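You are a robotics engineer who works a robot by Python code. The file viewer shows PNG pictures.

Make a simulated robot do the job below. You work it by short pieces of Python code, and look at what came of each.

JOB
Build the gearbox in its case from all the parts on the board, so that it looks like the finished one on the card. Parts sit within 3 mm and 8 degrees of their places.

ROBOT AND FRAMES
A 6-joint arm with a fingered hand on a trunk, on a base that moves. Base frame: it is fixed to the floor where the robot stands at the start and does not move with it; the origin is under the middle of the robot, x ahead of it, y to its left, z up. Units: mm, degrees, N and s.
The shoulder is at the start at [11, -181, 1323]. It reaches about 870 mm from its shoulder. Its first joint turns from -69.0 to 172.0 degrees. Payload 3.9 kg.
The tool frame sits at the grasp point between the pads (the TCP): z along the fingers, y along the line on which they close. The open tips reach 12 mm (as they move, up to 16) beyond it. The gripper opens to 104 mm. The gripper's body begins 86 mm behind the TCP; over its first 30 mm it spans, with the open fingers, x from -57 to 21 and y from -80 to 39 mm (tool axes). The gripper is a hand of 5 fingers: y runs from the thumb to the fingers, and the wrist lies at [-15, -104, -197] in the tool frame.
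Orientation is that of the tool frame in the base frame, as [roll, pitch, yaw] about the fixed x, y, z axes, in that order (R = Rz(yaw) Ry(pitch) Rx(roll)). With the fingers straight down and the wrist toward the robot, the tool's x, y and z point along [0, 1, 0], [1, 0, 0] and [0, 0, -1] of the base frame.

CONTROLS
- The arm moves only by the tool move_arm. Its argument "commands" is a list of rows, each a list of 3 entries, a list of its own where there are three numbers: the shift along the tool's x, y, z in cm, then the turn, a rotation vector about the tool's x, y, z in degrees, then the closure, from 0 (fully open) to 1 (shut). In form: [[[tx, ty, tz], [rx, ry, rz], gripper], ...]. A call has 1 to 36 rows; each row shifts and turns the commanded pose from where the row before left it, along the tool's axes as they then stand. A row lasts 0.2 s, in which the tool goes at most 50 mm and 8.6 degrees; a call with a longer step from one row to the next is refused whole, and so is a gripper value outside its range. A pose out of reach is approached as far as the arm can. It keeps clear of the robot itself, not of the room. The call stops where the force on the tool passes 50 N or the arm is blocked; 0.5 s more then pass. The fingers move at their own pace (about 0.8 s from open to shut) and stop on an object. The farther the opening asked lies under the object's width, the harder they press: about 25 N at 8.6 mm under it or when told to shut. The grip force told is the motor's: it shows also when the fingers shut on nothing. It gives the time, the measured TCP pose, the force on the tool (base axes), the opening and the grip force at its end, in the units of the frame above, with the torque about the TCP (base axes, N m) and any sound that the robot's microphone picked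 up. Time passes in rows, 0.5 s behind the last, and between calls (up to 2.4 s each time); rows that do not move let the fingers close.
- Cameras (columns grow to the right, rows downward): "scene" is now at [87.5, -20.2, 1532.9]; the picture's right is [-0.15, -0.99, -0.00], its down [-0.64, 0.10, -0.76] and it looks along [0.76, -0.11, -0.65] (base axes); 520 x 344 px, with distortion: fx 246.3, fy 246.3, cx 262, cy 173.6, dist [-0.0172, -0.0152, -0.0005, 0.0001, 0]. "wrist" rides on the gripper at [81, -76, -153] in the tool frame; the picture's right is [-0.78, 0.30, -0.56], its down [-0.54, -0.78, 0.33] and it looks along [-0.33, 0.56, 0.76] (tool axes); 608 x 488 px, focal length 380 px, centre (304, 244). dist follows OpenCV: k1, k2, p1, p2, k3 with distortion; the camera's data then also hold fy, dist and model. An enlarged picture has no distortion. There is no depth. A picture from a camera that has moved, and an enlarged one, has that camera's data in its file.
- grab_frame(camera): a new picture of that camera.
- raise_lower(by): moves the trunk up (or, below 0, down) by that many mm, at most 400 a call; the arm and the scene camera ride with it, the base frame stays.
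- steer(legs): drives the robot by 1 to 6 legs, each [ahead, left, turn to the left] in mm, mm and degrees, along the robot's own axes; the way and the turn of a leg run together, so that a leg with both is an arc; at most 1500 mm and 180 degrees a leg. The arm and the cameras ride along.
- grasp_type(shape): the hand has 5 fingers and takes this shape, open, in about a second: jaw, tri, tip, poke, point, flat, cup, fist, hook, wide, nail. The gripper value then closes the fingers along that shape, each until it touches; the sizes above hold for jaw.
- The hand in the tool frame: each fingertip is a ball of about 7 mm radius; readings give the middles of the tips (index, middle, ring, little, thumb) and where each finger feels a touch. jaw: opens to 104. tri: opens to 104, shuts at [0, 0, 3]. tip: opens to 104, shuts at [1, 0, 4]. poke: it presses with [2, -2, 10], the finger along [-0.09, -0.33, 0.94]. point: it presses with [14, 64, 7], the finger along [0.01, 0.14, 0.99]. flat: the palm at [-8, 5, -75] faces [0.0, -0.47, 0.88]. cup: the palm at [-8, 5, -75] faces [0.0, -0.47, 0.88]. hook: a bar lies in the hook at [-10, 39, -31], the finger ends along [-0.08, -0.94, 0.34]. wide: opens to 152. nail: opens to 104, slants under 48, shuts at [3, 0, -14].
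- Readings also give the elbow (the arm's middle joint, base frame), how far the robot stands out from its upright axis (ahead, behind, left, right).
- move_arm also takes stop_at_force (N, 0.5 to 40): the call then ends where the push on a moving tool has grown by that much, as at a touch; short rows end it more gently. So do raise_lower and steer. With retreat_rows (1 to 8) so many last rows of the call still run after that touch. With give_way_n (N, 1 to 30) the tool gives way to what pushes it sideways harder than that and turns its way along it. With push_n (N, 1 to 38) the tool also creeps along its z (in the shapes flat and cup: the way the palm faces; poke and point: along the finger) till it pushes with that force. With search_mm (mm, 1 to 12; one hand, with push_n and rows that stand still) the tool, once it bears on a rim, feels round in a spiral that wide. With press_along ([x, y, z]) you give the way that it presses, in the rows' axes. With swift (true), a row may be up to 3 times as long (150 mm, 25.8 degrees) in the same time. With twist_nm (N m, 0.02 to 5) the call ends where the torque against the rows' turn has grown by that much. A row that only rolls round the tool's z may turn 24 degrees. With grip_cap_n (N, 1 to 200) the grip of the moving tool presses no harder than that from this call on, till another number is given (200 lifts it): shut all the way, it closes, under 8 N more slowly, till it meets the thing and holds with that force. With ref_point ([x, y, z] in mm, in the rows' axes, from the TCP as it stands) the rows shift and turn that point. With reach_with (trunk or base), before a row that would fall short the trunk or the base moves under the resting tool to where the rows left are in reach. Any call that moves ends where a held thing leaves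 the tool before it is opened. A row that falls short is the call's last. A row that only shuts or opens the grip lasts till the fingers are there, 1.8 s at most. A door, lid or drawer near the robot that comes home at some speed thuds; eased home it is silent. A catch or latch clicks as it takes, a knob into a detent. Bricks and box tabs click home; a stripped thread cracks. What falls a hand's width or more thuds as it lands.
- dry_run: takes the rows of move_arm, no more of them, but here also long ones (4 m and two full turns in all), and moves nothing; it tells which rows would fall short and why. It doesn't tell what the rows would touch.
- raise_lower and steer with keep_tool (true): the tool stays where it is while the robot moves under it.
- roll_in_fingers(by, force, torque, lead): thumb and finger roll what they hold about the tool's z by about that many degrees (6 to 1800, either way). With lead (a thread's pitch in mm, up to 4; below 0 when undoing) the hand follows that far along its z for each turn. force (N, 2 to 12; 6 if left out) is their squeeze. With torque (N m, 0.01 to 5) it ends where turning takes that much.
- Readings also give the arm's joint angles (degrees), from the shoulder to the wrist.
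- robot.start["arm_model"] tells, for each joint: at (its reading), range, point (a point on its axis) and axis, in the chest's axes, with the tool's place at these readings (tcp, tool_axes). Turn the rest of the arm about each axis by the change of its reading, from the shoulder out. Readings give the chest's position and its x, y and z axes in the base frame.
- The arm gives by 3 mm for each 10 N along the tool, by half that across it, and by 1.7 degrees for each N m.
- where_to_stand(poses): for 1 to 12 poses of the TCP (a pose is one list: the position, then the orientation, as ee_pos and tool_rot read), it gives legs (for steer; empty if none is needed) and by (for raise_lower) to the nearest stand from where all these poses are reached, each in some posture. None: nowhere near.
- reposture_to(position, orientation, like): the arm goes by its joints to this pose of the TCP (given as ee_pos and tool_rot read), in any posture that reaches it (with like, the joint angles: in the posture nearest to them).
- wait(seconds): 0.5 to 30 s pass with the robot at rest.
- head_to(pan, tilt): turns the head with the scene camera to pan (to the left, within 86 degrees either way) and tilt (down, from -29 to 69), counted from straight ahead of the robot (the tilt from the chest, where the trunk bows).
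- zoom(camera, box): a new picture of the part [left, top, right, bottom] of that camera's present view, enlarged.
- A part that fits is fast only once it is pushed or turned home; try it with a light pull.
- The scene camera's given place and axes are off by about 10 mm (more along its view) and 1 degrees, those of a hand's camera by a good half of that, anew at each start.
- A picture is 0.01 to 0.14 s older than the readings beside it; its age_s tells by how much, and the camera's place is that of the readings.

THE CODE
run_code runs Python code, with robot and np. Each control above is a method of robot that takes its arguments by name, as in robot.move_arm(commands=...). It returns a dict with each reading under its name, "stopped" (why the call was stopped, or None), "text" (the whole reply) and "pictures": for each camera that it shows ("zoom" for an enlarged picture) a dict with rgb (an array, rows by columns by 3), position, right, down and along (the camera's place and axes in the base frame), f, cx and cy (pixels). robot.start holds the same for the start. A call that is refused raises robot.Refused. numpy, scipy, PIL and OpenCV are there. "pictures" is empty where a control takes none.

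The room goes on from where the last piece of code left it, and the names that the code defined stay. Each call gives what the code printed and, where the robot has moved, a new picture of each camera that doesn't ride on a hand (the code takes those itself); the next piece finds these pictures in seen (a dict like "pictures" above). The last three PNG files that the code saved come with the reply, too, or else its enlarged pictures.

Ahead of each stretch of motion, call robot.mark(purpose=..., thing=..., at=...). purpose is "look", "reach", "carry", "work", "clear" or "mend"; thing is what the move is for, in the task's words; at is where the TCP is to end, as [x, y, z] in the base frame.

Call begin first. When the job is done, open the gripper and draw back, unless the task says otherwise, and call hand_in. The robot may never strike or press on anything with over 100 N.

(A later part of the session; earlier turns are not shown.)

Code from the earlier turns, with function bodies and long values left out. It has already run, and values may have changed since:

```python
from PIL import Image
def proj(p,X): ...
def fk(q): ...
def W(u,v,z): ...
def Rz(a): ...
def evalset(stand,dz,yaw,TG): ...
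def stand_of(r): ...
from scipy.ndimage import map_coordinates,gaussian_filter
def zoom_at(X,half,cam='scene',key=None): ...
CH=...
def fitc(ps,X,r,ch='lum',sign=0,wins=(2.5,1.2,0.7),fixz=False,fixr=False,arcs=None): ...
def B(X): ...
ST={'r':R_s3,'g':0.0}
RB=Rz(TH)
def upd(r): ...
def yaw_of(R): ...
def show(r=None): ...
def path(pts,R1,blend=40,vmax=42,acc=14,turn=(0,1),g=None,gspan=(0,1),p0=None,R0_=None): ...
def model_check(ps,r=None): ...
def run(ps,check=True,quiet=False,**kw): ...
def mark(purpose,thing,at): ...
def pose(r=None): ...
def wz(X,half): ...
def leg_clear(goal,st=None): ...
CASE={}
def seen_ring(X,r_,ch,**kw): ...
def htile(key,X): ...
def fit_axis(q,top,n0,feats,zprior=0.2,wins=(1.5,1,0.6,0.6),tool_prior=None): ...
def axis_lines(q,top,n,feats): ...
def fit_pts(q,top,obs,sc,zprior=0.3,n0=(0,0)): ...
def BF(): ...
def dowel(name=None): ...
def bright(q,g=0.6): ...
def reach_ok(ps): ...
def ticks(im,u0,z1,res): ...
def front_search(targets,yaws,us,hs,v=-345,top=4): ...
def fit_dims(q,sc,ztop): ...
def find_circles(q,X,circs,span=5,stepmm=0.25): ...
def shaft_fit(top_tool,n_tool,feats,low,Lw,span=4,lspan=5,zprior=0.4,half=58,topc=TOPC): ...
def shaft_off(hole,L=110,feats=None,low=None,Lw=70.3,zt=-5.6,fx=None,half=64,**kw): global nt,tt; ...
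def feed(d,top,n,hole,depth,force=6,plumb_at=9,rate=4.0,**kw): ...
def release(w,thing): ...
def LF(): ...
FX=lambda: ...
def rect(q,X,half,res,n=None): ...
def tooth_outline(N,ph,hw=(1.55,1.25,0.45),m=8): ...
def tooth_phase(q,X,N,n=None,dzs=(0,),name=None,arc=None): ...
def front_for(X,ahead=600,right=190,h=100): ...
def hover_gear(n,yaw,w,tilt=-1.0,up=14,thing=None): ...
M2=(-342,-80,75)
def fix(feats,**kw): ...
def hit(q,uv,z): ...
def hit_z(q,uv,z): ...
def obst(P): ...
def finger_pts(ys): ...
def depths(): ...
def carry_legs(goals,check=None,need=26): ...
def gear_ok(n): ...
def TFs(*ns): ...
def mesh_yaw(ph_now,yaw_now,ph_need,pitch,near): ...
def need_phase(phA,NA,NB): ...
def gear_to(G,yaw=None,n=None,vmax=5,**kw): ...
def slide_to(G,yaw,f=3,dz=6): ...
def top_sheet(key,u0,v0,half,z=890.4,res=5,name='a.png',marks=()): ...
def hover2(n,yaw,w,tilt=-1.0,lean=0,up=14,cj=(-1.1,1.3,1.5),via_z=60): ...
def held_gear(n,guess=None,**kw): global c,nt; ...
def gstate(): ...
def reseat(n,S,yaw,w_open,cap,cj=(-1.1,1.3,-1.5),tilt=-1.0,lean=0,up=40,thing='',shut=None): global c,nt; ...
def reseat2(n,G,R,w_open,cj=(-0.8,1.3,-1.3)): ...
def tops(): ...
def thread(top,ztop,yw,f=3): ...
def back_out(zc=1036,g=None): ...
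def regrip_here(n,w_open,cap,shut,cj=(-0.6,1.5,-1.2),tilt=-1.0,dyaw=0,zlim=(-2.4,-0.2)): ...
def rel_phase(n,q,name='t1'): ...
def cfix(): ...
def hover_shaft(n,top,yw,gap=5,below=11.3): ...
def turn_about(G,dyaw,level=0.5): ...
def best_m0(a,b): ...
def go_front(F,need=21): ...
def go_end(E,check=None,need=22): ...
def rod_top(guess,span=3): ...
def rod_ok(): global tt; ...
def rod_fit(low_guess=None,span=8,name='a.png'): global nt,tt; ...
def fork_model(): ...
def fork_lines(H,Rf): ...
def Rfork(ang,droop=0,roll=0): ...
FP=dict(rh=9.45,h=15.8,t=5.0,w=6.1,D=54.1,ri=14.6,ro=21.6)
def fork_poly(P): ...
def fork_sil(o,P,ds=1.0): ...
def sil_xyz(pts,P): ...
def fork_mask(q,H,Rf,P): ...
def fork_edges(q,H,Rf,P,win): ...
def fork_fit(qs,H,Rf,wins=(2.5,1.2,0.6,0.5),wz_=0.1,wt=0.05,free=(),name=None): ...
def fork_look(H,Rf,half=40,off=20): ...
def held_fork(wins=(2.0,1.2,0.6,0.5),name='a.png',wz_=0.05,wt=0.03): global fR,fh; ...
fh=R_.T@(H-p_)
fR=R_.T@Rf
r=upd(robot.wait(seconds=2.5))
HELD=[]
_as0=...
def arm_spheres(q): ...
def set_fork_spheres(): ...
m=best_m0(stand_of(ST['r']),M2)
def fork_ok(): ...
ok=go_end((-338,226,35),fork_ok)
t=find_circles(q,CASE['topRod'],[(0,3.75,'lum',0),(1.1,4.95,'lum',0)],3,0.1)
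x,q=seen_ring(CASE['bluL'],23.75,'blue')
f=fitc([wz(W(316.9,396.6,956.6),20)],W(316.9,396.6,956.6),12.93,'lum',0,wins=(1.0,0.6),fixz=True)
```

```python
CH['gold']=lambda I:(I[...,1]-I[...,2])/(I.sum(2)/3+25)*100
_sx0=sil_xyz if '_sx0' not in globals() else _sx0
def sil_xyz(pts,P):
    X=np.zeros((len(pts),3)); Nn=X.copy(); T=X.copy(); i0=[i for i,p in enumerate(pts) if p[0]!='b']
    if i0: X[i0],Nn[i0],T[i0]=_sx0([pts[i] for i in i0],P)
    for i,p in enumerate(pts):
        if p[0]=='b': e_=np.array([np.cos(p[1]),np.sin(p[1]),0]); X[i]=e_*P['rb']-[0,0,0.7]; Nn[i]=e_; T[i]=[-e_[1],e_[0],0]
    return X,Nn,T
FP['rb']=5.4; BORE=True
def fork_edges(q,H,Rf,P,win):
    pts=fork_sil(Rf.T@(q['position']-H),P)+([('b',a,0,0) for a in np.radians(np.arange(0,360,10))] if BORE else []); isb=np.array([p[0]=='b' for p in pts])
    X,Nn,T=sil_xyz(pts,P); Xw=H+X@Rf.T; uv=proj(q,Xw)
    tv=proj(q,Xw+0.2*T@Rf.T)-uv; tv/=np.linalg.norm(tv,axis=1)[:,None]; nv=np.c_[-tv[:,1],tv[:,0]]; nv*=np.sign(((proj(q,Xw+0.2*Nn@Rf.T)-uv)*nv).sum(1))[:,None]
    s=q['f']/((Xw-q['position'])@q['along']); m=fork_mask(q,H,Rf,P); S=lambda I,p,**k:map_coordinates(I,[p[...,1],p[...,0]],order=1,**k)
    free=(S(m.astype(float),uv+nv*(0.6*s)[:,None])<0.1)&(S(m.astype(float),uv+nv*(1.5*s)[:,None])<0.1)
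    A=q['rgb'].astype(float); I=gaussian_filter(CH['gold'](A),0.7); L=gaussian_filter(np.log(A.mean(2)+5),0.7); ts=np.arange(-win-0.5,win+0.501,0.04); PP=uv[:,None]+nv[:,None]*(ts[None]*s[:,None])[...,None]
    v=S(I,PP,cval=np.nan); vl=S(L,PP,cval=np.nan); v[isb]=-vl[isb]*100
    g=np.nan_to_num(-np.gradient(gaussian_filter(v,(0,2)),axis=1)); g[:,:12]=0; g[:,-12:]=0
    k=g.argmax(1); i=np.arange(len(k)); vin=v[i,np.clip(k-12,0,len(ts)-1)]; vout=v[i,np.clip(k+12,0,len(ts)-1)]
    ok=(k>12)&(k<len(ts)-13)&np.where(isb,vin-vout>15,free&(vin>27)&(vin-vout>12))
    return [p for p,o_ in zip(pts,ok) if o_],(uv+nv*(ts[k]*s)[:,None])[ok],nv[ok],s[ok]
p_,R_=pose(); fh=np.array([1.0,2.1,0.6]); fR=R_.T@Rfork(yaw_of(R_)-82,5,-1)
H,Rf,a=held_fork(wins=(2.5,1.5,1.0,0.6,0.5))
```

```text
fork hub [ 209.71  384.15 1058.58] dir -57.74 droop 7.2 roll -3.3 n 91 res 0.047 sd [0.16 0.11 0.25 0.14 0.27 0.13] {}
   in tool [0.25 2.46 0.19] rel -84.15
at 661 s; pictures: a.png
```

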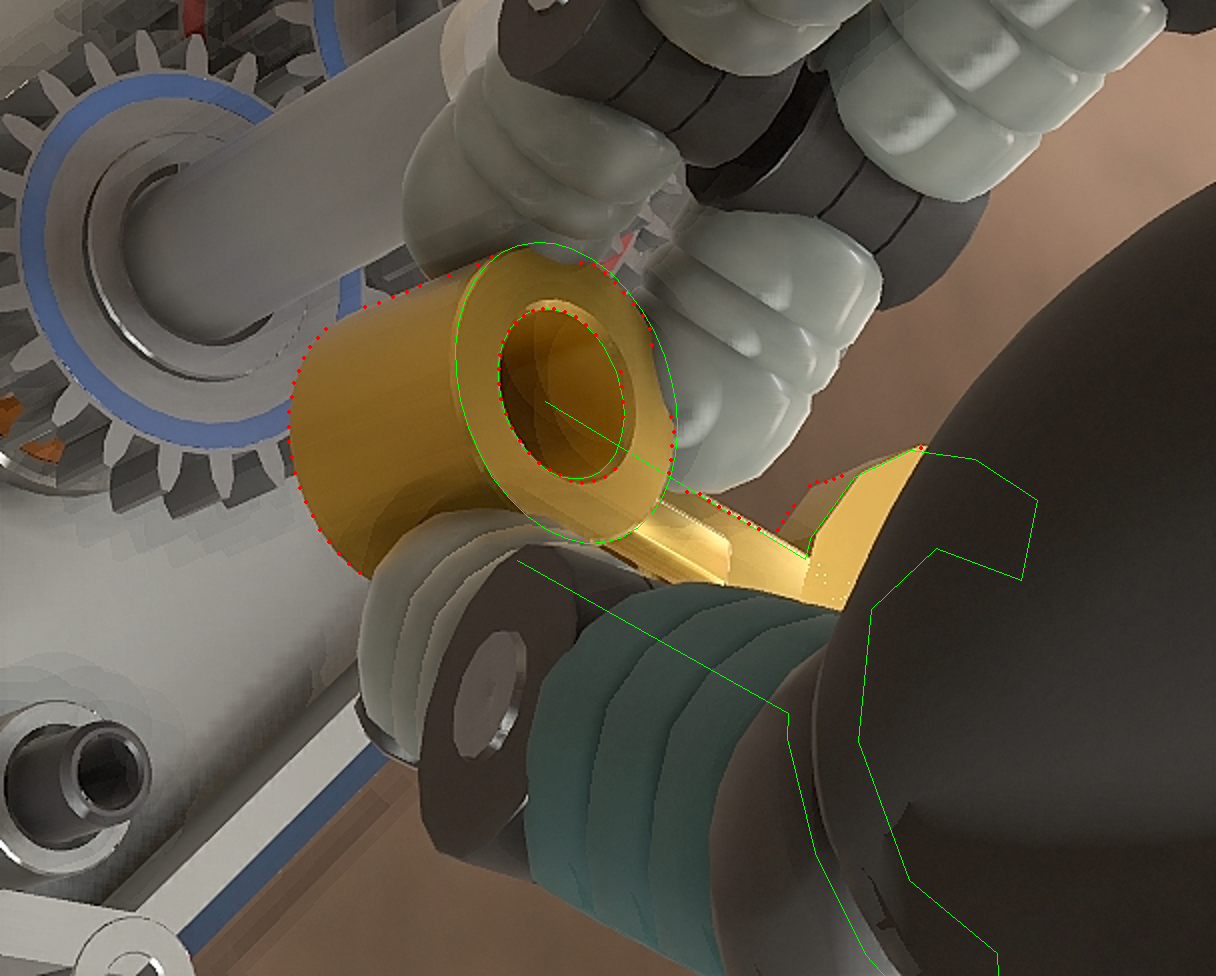

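```python
def fork_goal(Hw,ang):
    Rf=Rfork(ang); R=Rf@fR.T; return Hw-R@fh,R
RODXY=W(291.9,444.6,0)[:2]
t,R=fork_goal(np.r_[RODXY,994.4+16+4.5],-62.5); print(yaw_of(R),(RB.T@R[:,2]).round(3))
ps=path([t+[0,0,26],t],R,vmax=26,acc=7,blend=14,turn=(0,0.65))
print([B(p+Rr@fh).round().tolist() for p,Rr,_ in ps],model_check(ps+[(t-[0,0,45],R,1)]),reach_ok(ps+[(t-[0,0,45],R,1)]))
```

```text
22.074958495158032 [ 0.165 -0.074 -0.983]
[[215.0, 388.0, 1057.0], [225.0, 395.0, 1055.0], [240.0, 407.0, 1052.0], [259.0, 421.0, 1048.0], [278.0, 435.0, 1044.0], [291.0, 444.0, 1034.0], [292.0, 445.0, 1021.0], [292.0, 445.0, 1015.0]] {'card': 88, 'wall': 26, 'shelf': 111, 'brk': 51, 'ik': 0, 'lim': 11} True
at 661 s; pictures: scene
```

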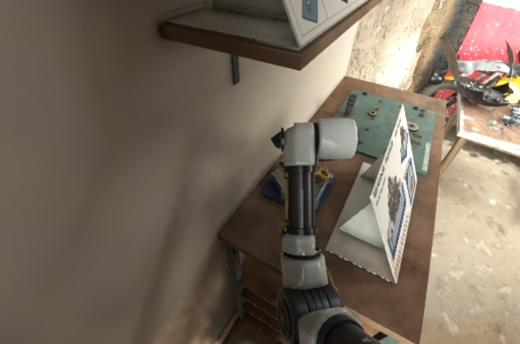

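```python
r=run(ps); e=cfix(); H,Rf,a=held_fork(wins=(2.5,1.5,1.0,0.6,0.5))
print('hub bottom',B(H-16*Rf[:,2]).round(2),'prong centre',B(H+Rf@[54.1,0,-16]).round(2))
g=robot.grab_frame(camera='wrist')['pictures']['wrist']
Image.fromarray(bright(g,0.6)['rgb']).resize((1216,976),Image.BICUBIC).save('w.png')
```

```text
check {'card': 88, 'wall': 26, 'shelf': 111, 'brk': 51, 'ik': 0, 'lim': 11} 8 rows
t 663.5 TCP [ 289.1  442.7 1016.2] yaw 22.1 z-axis [ 0.167 -0.073 -0.983] F [-0.7  0.4  0.3] w 10.7 gf 11.2 stand [-350.   222.7   35.5] q [39.0, -12.0, 73.0, -29.0, -72.0, 15.0]
     {'touch': [[6.6, 8.7, 4.3], [-6.6, 6.4, 2.7], None, None, [0.4, -9.2, 3.3]], "joints allow a turn about the tool's z of": [70.0, -100.0]}
fix(5): true TCP [ 288.3   442.29 1014.85] yaw 22.07 z-axis [ 0.169 -0.072 -0.983] bias [ 0.  -2.4 -1. ] [ 0.11 -0.27  0.32] res 0.04
fork hub [ 290.16  443.04 1015.17] dir -59.75 droop 0.1 roll 0.6 n 97 res 0.041 sd [0.16 0.15 0.22 0.14 0.28 0.1 ] {}
   in tool [-0.01  2.04 -0.05] rel -81.82
hub bottom [290.3  443.16 999.17] prong centre [317.56 396.43 999.06]
at 664 s; pictures: scene, a.png, w.png
```

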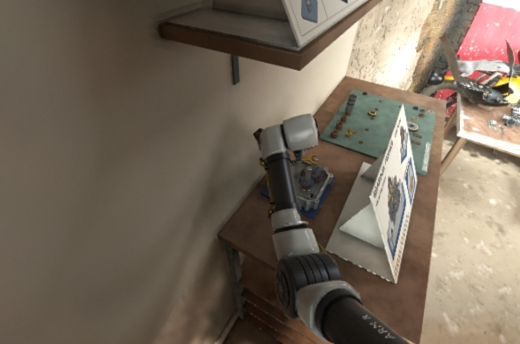

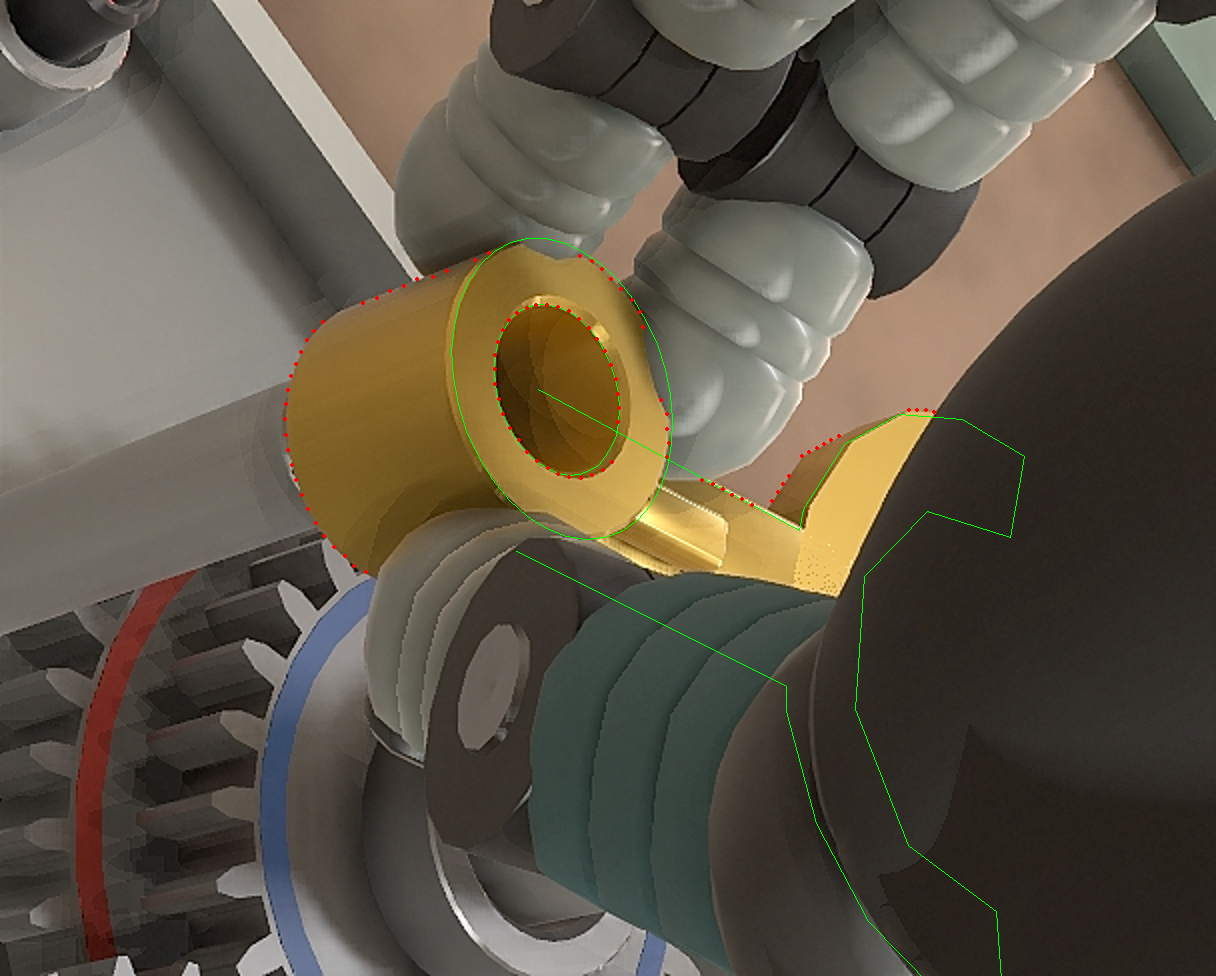

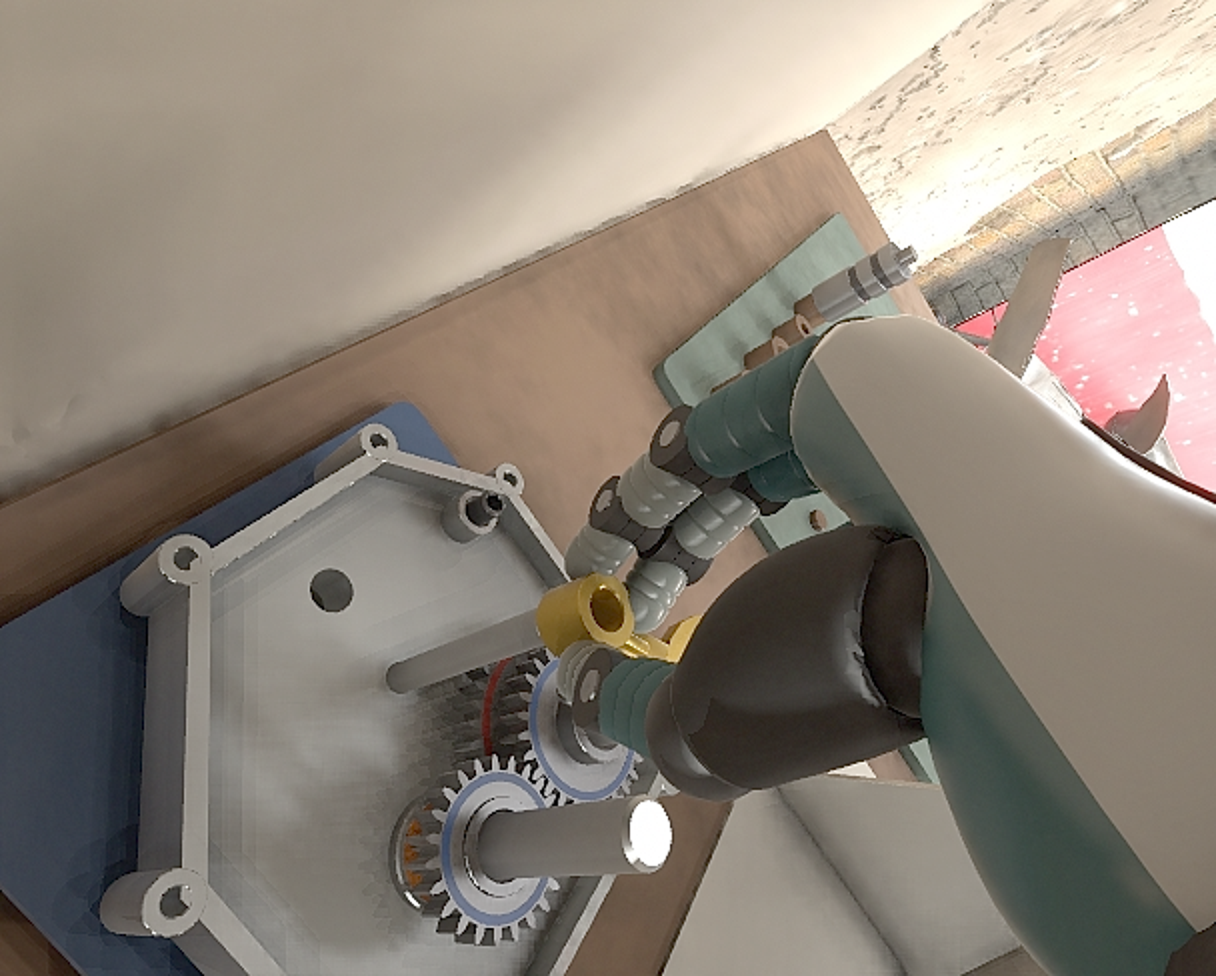

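```python
def fork_down(zs,ang,f=3,xy=None):
    xy=RODXY if xy is None else xy; ps=[(*fork_goal(np.r_[xy,z+16],ang),ST['g']) for z in zs]; return run(ps,stop_at_force=f)
r=fork_down([998.2,996,993,990,986,982,978,974],-62.5)
e=cfix(); BORE=False; H,Rf,a=held_fork(wins=(2.0,1.2,0.6,0.5))
print('hub bottom',B(H-16*Rf[:,2]).round(2),'prong centre',B(H+Rf@[54.1,0,-16]).round(2))
z=zoom_at(W(305,410,970),50); Image.fromarray(bright(z,0.6)['rgb']).resize((1560,1032),Image.BICUBIC).save('s.png')
```

```text
check {'card': 121, 'wall': 19, 'shelf': 160, 'brk': 67, 'ik': 0, 'lim': 11} 8 rows
t 665.5 TCP [291.3 444.5 988.1] yaw 19.2 z-axis [ 0.157 -0.082 -0.984] F [ 0.6  0.5 -0.7] w 10.6 gf 11.8 stand [-350.   222.7   35.5] q [39.0, -12.0, 68.0, -32.0, -69.0, 20.0]
     {'touch': [[7.1, 8.0, 4.2], [-5.9, 6.1, 3.4], None, None, [0.8, -9.0, 2.6]], "joints allow a turn about the tool's z of": [60.0, -90.0]}
fix(5): true TCP [290.62 445.   989.2 ] yaw 19.33 z-axis [ 0.155 -0.082 -0.985] bias [-0.6 -1.9  0.1] [ 0.09 -0.11  0.45] res 0.05
fork hub [292.3  445.69 989.31] dir -63.35 droop -0.0 roll 1.8 n 59 res 0.043 sd [0.19 0.17 0.26 0.19 0.54 0.11] {}
   in tool [0.1  1.82 0.09] rel -82.68
hub bottom [292.77 445.91 973.32] prong centre [317.03 397.56 973.35]
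at 666 s; pictures: scene, a.png, s.png
```

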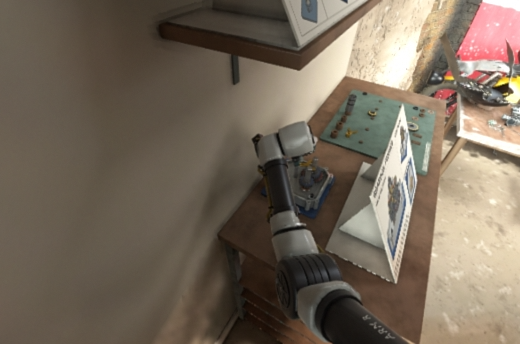

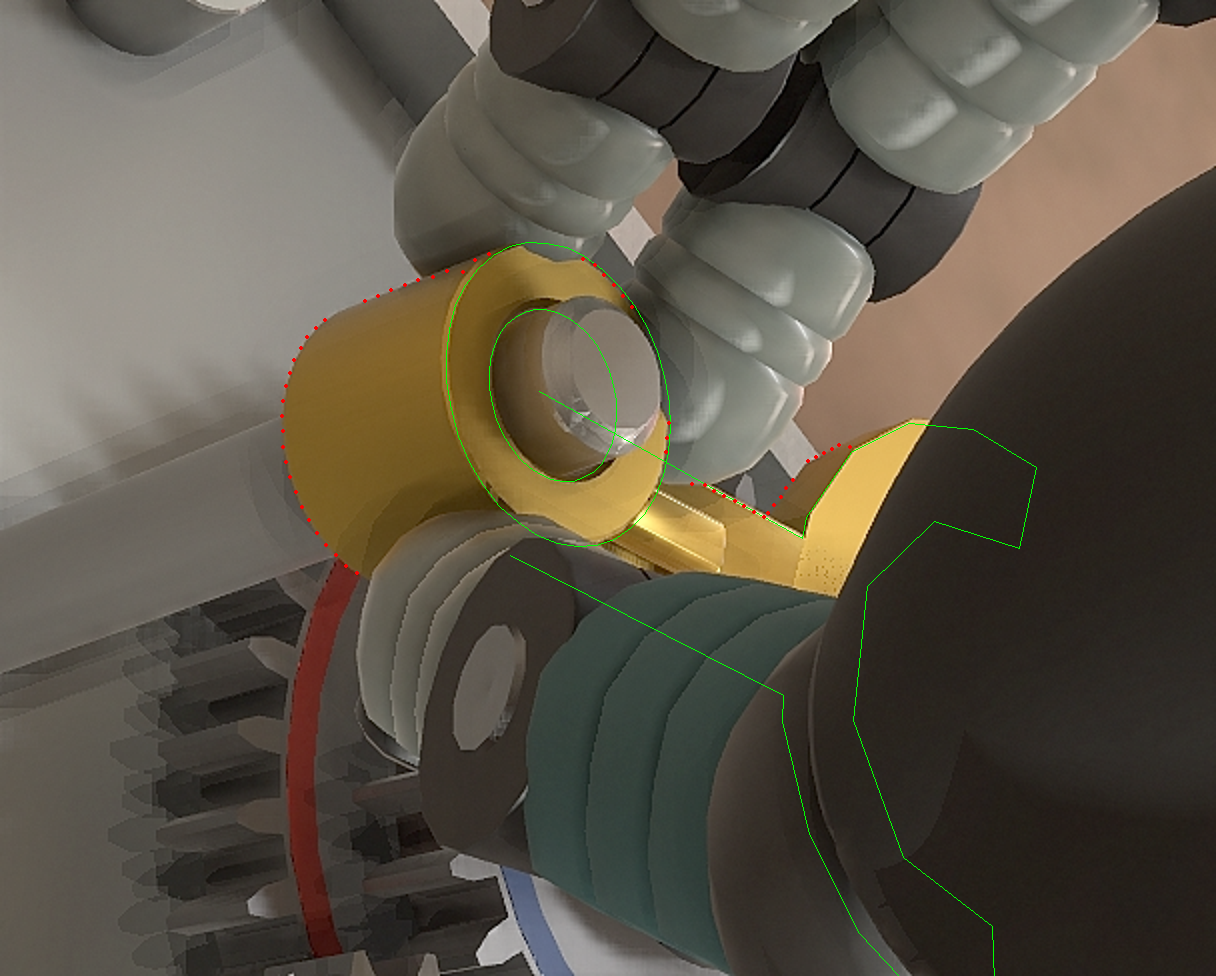

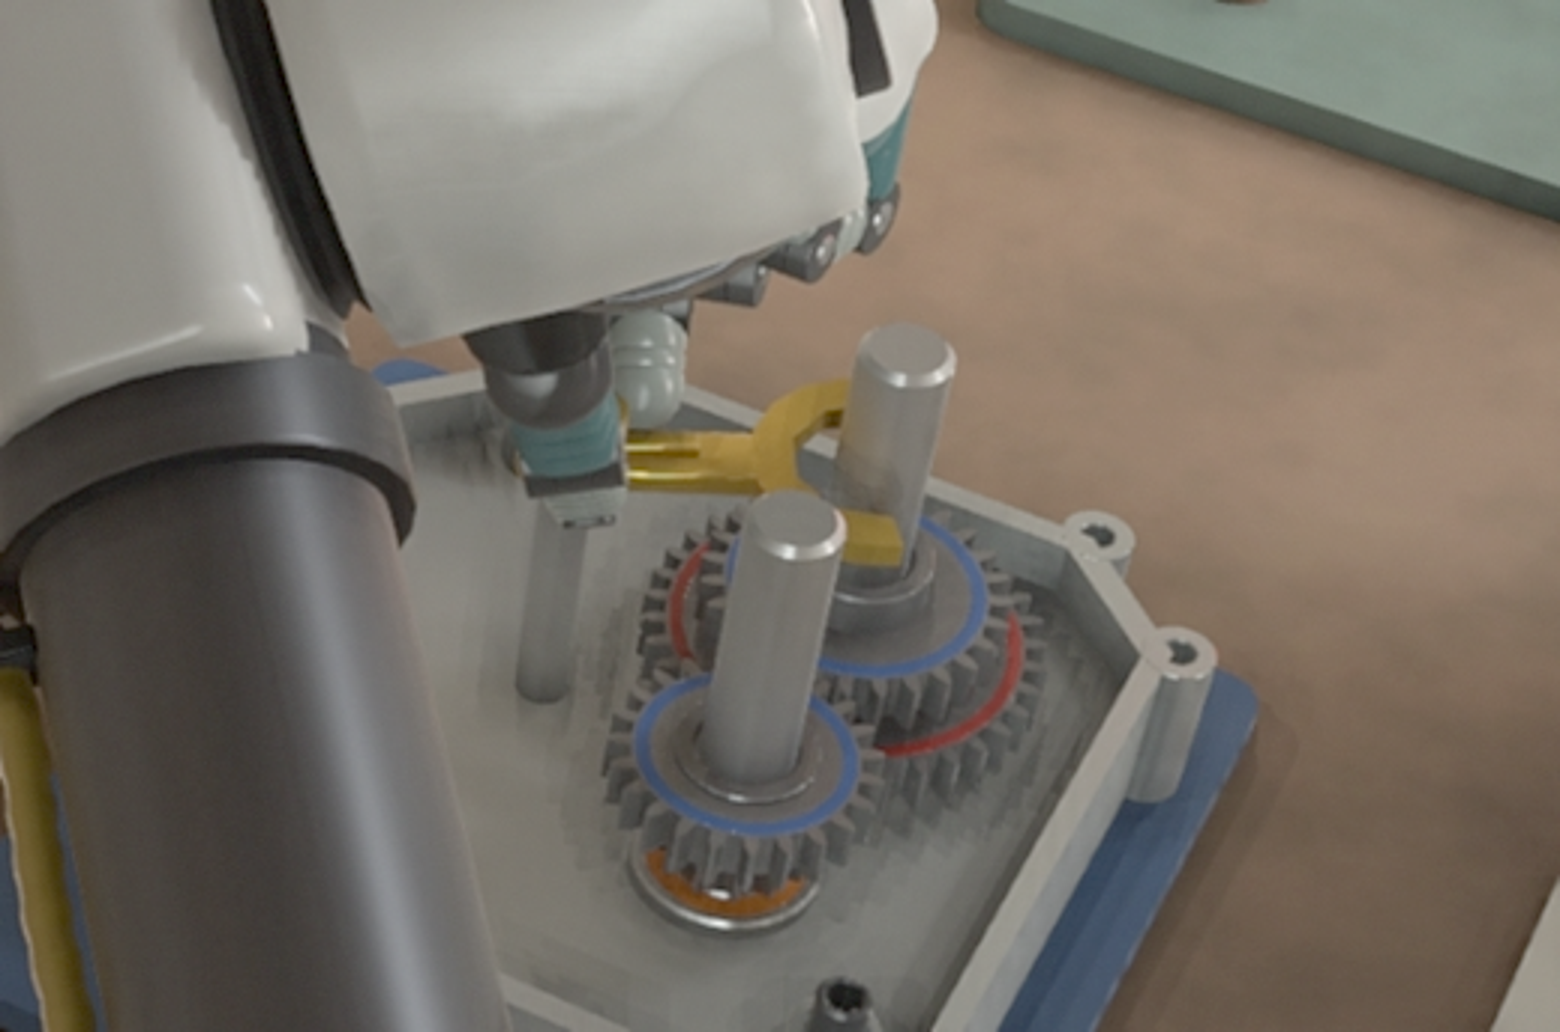

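```python
r=fork_down([970,966,962,959],-62.55,xy=W(291.85,444.5,0)[:2])
e=cfix(); H,Rf,a=held_fork(wins=(2.0,1.2,0.6,0.5))
print('hub bottom',B(H-16*Rf[:,2]).round(2),'prong centre',B(H+Rf@[54.1,0,-16]).round(2))
z=zoom_at(W(305,410,965),50); Image.fromarray(bright(z,0.6)['rgb']).resize((1560,1032),Image.BICUBIC).save('s.png')
```

```text
check {'card': 116, 'wall': 19, 'shelf': 183, 'brk': 88, 'ik': 0, 'lim': 12} 4 rows
t 666.8 TCP [289.5 444.5 974.5] yaw 20.2 z-axis [ 0.125 -0.096 -0.987] F [ 0.6  0.8 -0.4] w 9.8 gf 10.6 stand [-350.   222.7   35.5] q [39.0, -12.0, 66.0, -30.0, -68.0, 20.0]
     {'touch': [[7.4, 8.9, 4.1], [-5.0, 6.8, 2.6], None, None, [2.1, -8.7, 2.9]], "joints allow a turn about the tool's z of": [60.0, -90.0]}
fix(5): true TCP [289.32 443.57 974.37] yaw 20.14 z-axis [ 0.127 -0.096 -0.987] bias [-0.8 -2.9 -0. ] [ 0.13 -0.23  0.38] res 0.04
fork hub [290.91 444.36 974.16] dir -64.32 droop 2.1 roll 0.5 n 59 res 0.036 sd [0.23 0.2  0.32 0.23 0.65 0.11] {}
   in tool [0.24 1.74 0.34] rel -84.46
hub bottom [290.79 444.95 958.17] prong centre [314.22 396.22 956.21]
at 669 s; pictures: scene, a.png, s.png
```

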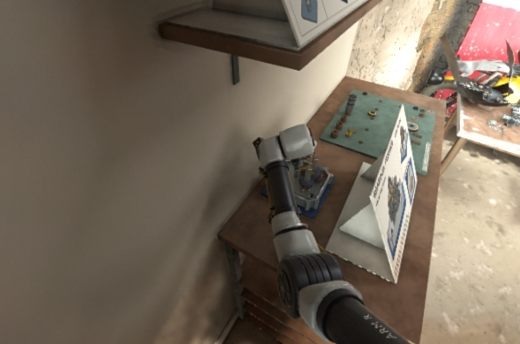

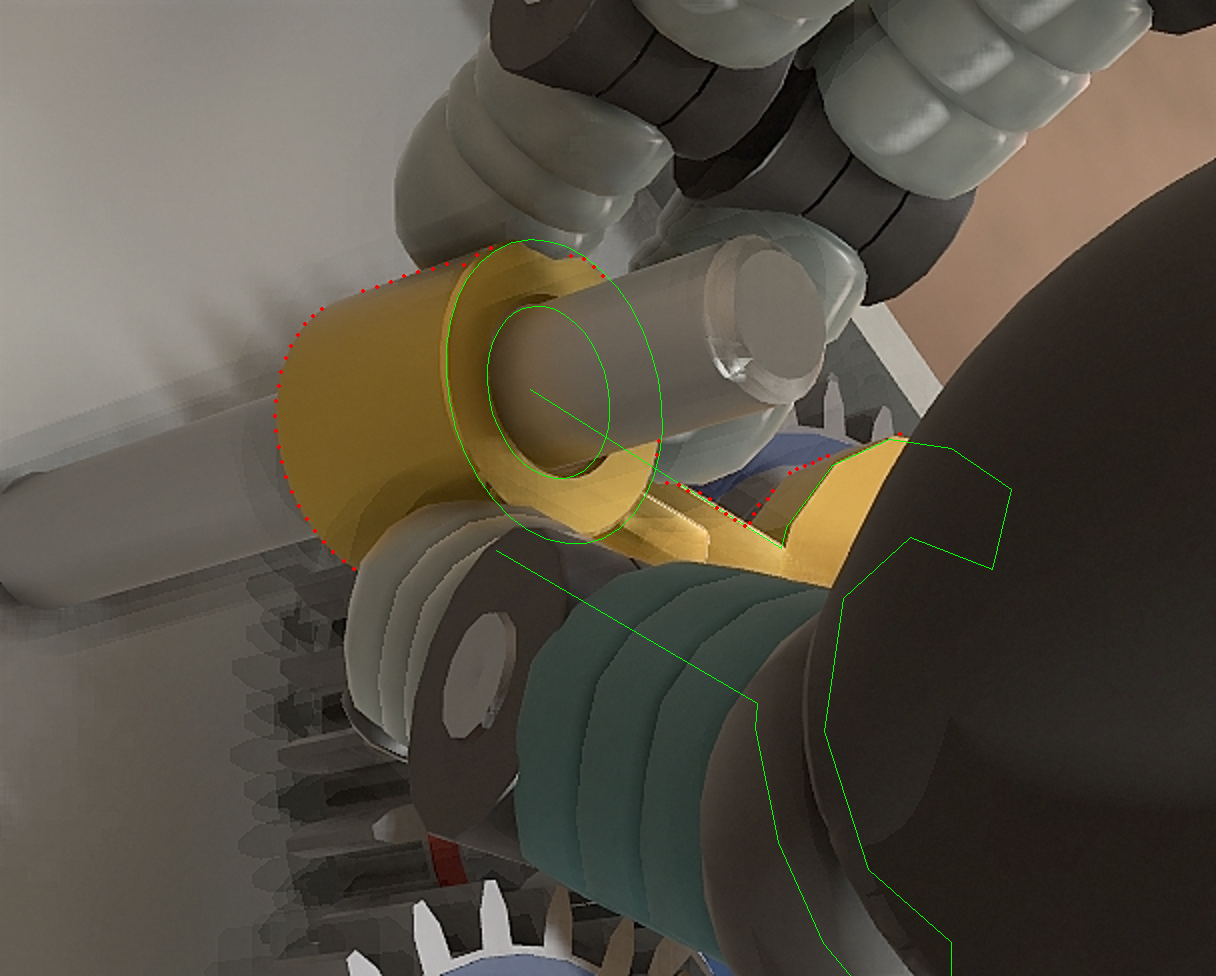

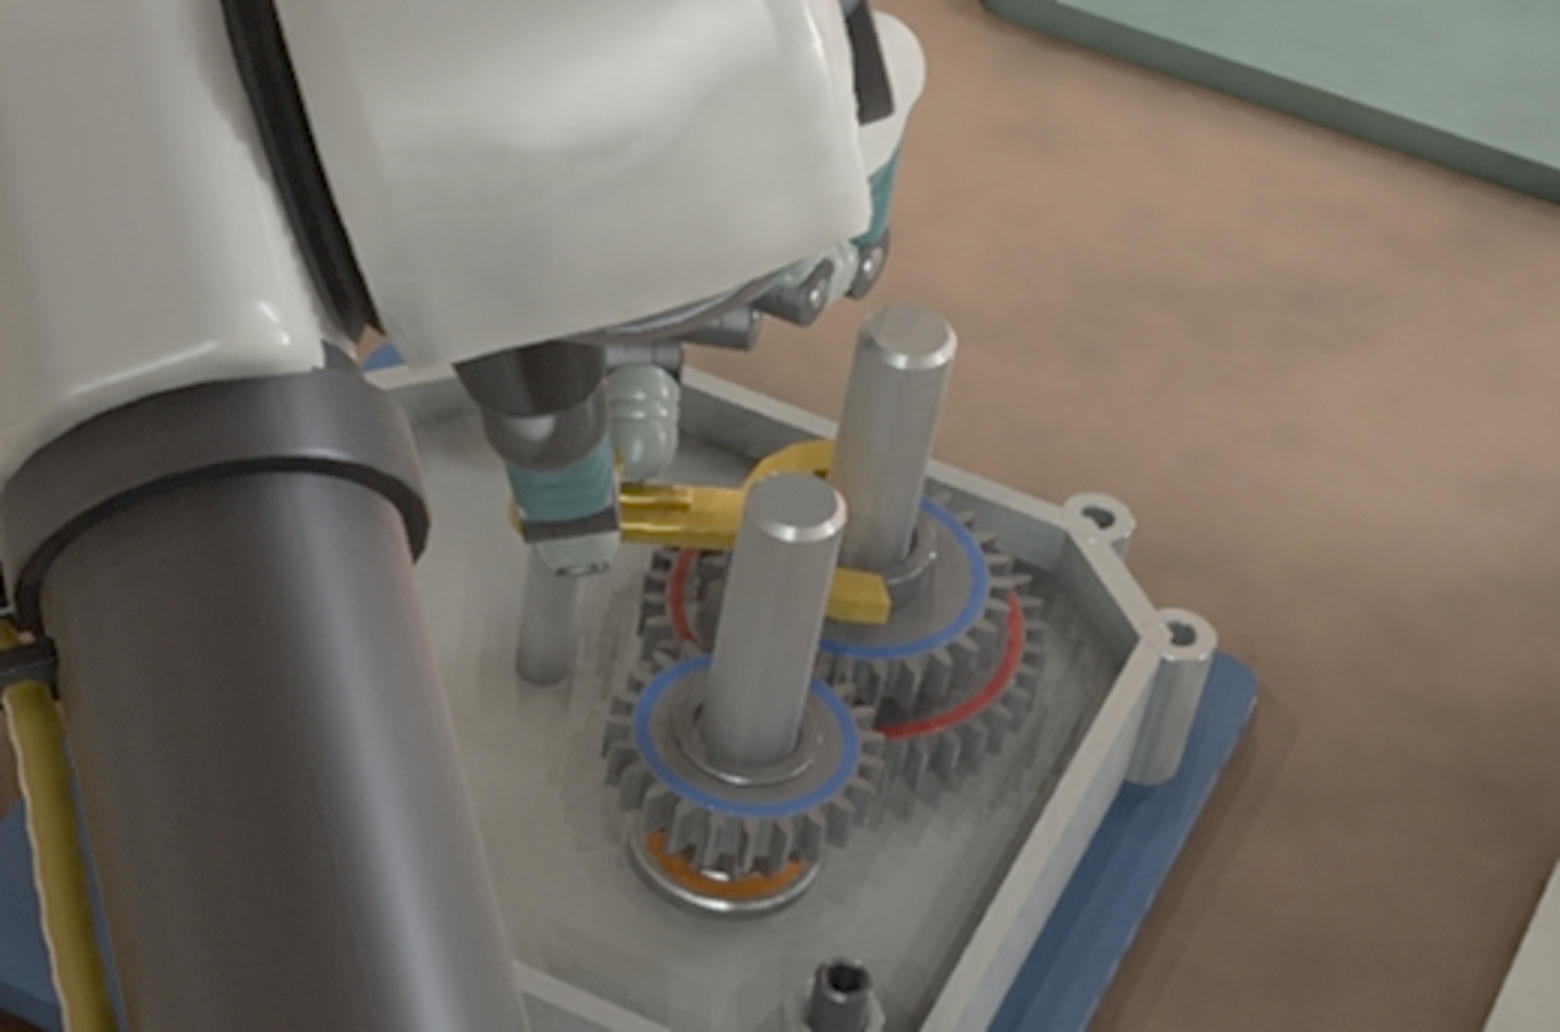

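```python
r=fork_down([958.8,958.6],-62.55,xy=W(291.85,444.5,0)[:2])
e=cfix(); H,Rf,a=held_fork(wins=(2.0,1.2,0.6,0.5))
print('hub bottom',B(H-16*Rf[:,2]).round(2),'prong centre',B(H+Rf@[54.1,0,-16]).round(2))
```

```text
check {'card': 118, 'wall': 18, 'shelf': 194, 'brk': 97, 'ik': 0, 'lim': 12} 2 rows
t 670.5 TCP [291.3 442.3 975.9] yaw 22.0 z-axis [ 0.139 -0.124 -0.983] F [ 0.   0.4 -0.3] w 9.4 gf 10.8 stand [-350.   222.7   35.5] q [40.0, -12.0, 66.0, -31.0, -68.0, 17.0]
     {'touch': [[6.9, 9.6, 3.7], [-5.4, 5.8, 3.3], None, None, [0.4, -9.0, 3.2]], "joints allow a turn about the tool's z of": [60.0, -90.0]}
fix(5): true TCP [290.42 442.77 976.15] yaw 22.07 z-axis [ 0.138 -0.125 -0.983] bias [-1.7 -2.4  0.3] [ 0.05 -0.16  0.49] res 0.05
fork hub [292.18 443.45 975.72] dir -61.28 droop 0.2 roll -0.1 n 54 res 0.034 sd [0.25 0.22 0.36 0.25 0.57 0.1 ] {}
   in tool [0.07 1.85 0.58] rel -83.36
hub bottom [292.14 443.49 959.72] prong centre [318.13 396.04 959.56]
at 670 s; pictures: scene, a.png
```

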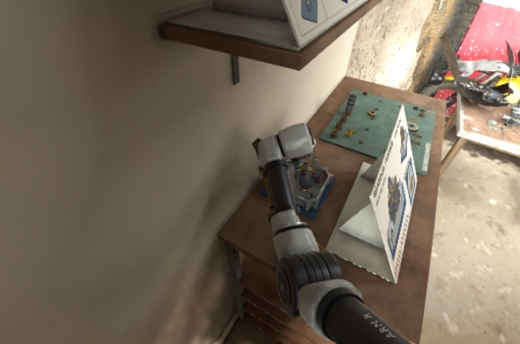

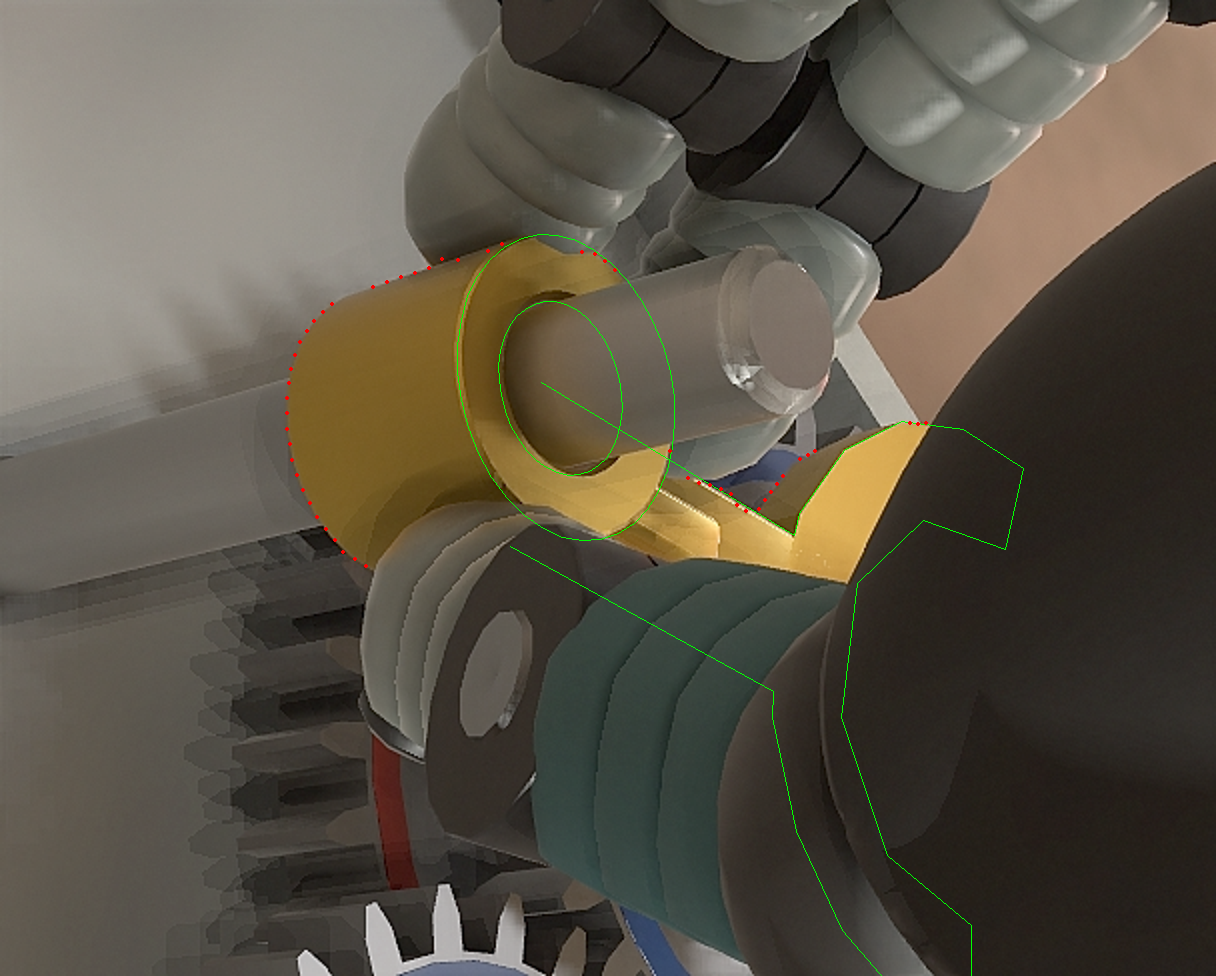

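```python
xy=W(291.75,444.8,0)[:2]
ps=[(*fork_goal(np.r_[xy,z+16],a_),ST['g']) for z,a_ in ((959,-62.4),(957.6,-62.45),(956.3,-62.5),(955,-62.5),(953.8,-62.5))]
r=run(ps,stop_at_force=2)
e=cfix(); H,Rf,a=held_fork(wins=(2.0,1.2,0.6,0.5))
print('hub bottom',B(H-16*Rf[:,2]).round(2),'prong centre',B(H+Rf@[54.1,0,-16]).round(2))
z=zoom_at(W(305,410,960),50); Image.fromarray(bright(z,0.6)['rgb']).resize((1560,1032),Image.BICUBIC).save('s.png')
```

```text
check {'card': 120, 'wall': 15, 'shelf': 194, 'brk': 97, 'ik': 0, 'lim': 12} 5 rows
t 672.0 TCP [288.4 443.7 970.9] yaw 21.2 z-axis [ 0.139 -0.131 -0.982] F [-0.2 -1.3 -0.7] w 9.4 gf 10.7 stand [-350.   222.7   35.5] q [40.0, -12.0, 64.0, -32.0, -68.0, 19.0]
     {'touch': [[6.1, 9.0, 3.9], [-5.2, 6.0, 4.1], None, None, [0.4, -9.0, 3.1]], "joints allow a turn about the tool's z of": [60.0, -90.0]}
fix(5): true TCP [288.92 444.5  970.48] yaw 20.99 z-axis [ 0.137 -0.136 -0.981] bias [-1.1 -1.7 -0.1] [-0.22 -0.03  0.26] res 0.06
fork hub [290.64 445.54 970.03] dir -60.54 droop -1.9 roll 0.1 n 54 res 0.041 sd [0.27 0.23 0.38 0.27 0.57 0.09] {}
   in tool [0.46 1.94 0.54] rel -81.54
hub bottom [290.92 445.09 954.03] prong centre [317.51 398.01 955.81]
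at 674 s; pictures: scene, a.png, s.png
```

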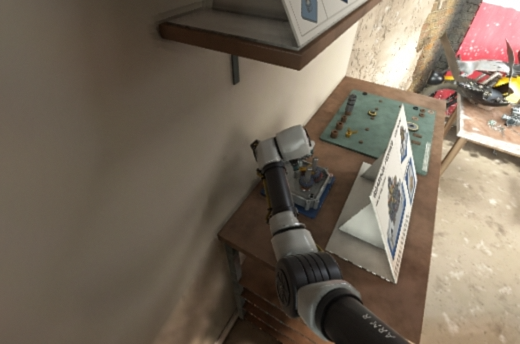

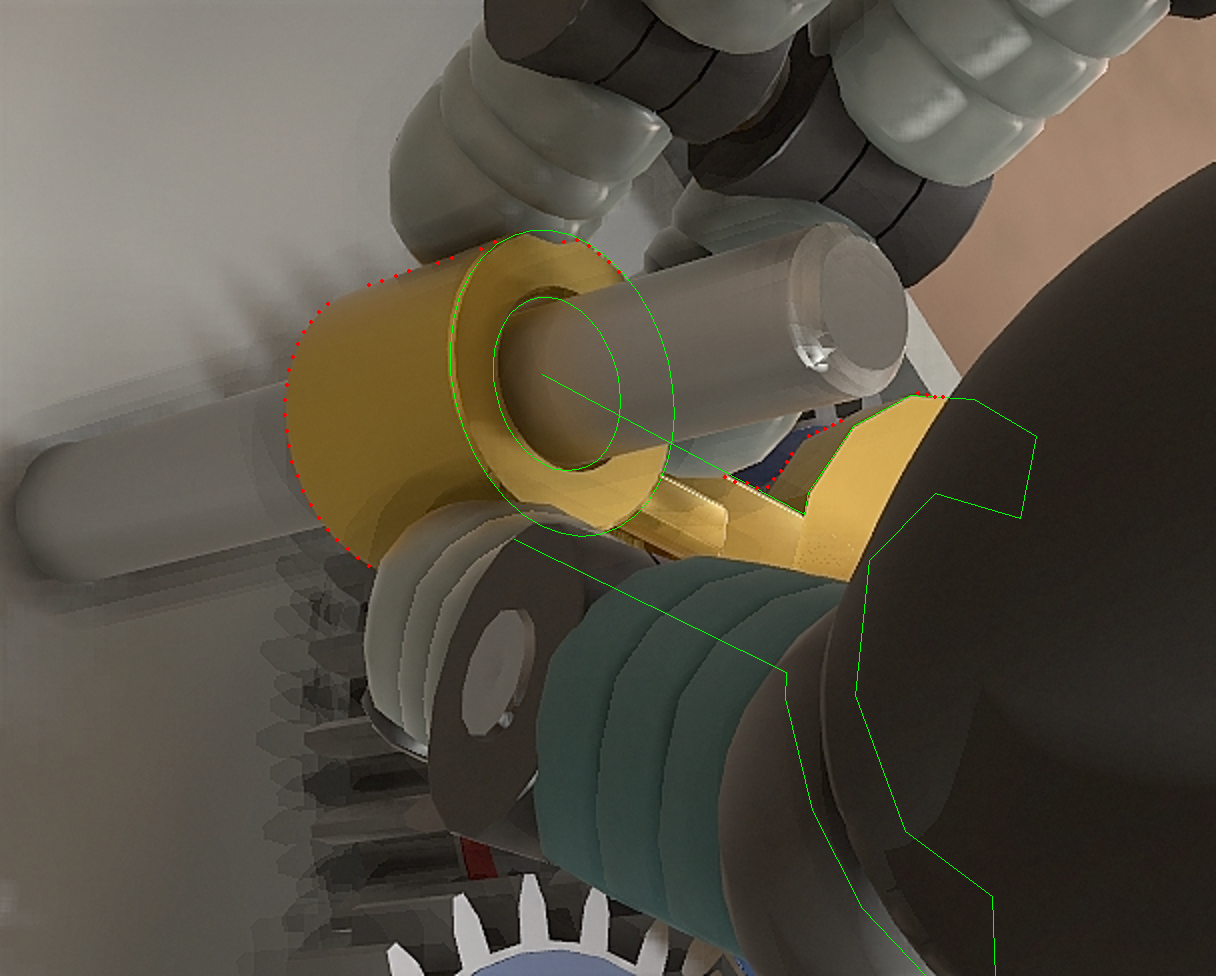

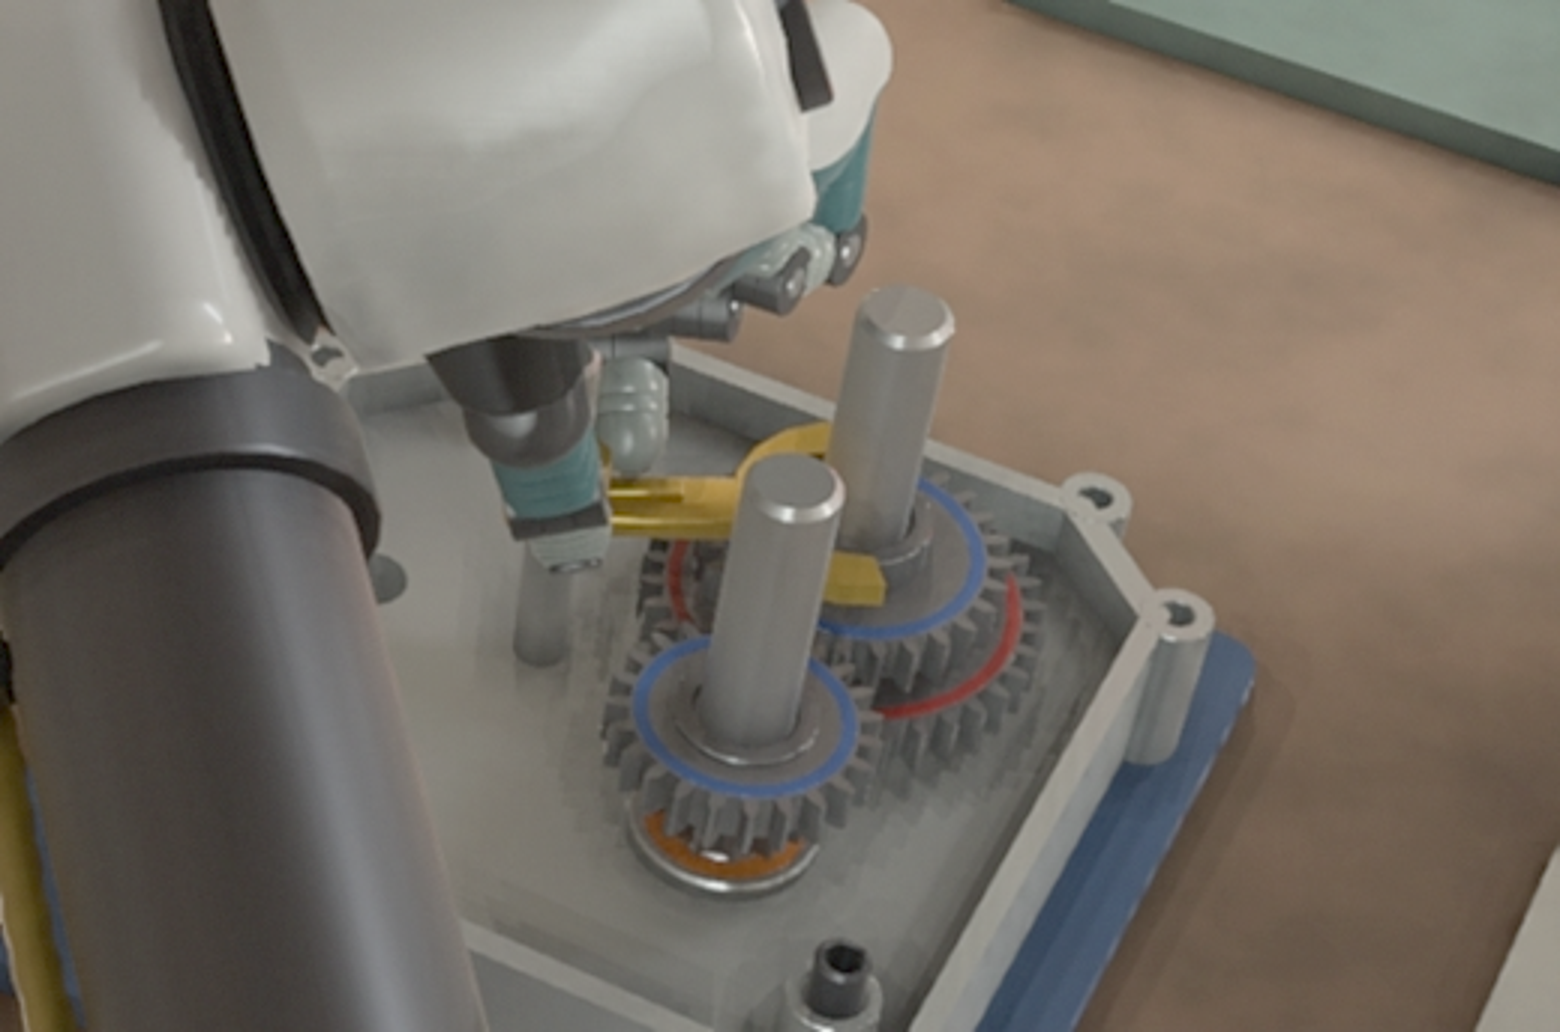

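```python
mark('work','lower fork: seat its prongs round the gear hub',pose()[0])
p_,R_=pose(); Hc=p_+R_@fh; d=np.r_[W(291.7,444.7,0)[:2]-Hc[:2],0]*0.7
ps=[]
for k in (0.25,0.5,0.75,1.0):
    Rn=Rz(-2.6*k)@R_; ps.append((Hc+d*k-Rn@fh,Rn,ST['g']))
r=run(ps,stop_at_force=4)
e=cfix(); H,Rf,a=held_fork(wins=(2.0,1.2,0.6,0.5))
print('hub bottom',B(H-16*Rf[:,2]).round(2),'prong centre',B(H+Rf@[54.1,0,-16]).round(2))
z=zoom_at(W(305,410,960),50); Image.fromarray(bright(z,0.6)['rgb']).resize((1560,1032),Image.BICUBIC).save('s.png')
```

```text
check {'card': 121, 'wall': 8, 'shelf': 199, 'brk': 100, 'ik': 0, 'lim': 11} 4 rows
t 676.0 TCP [290.2 444.2 969.2] yaw 18.2 z-axis [ 0.132 -0.137 -0.982] F [ 0.4  0.9 -0.6] w 10.9 gf 10.8 stand [-350.   222.7   35.5] q [40.0, -12.0, 63.0, -34.0, -68.0, 22.0]
     {'touch': [[7.4, 9.1, 3.9], [-4.7, 5.9, 3.2], None, None, [0.7, -8.7, 3.1]], "joints allow a turn about the tool's z of": [50.0, -90.0]}
fix(5): true TCP [289.86 443.37 969.58] yaw 18.33 z-axis [ 0.133 -0.134 -0.982] bias [-1.5 -2.5  0.3] [-0.09 -0.11  0.39] res 0.05
fork hub [291.2  444.5  969.95] dir -63.6 droop -0.2 roll 0.7 n 53 res 0.042 sd [0.23 0.22 0.34 0.25 0.6  0.1 ] {}
   in tool [ 0.6   1.66 -0.33] rel -81.93
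hub bottom [291.42 444.53 953.95] prong centre [315.47 396.07 954.18]
at 676 s; pictures: scene, a.png, s.png
```

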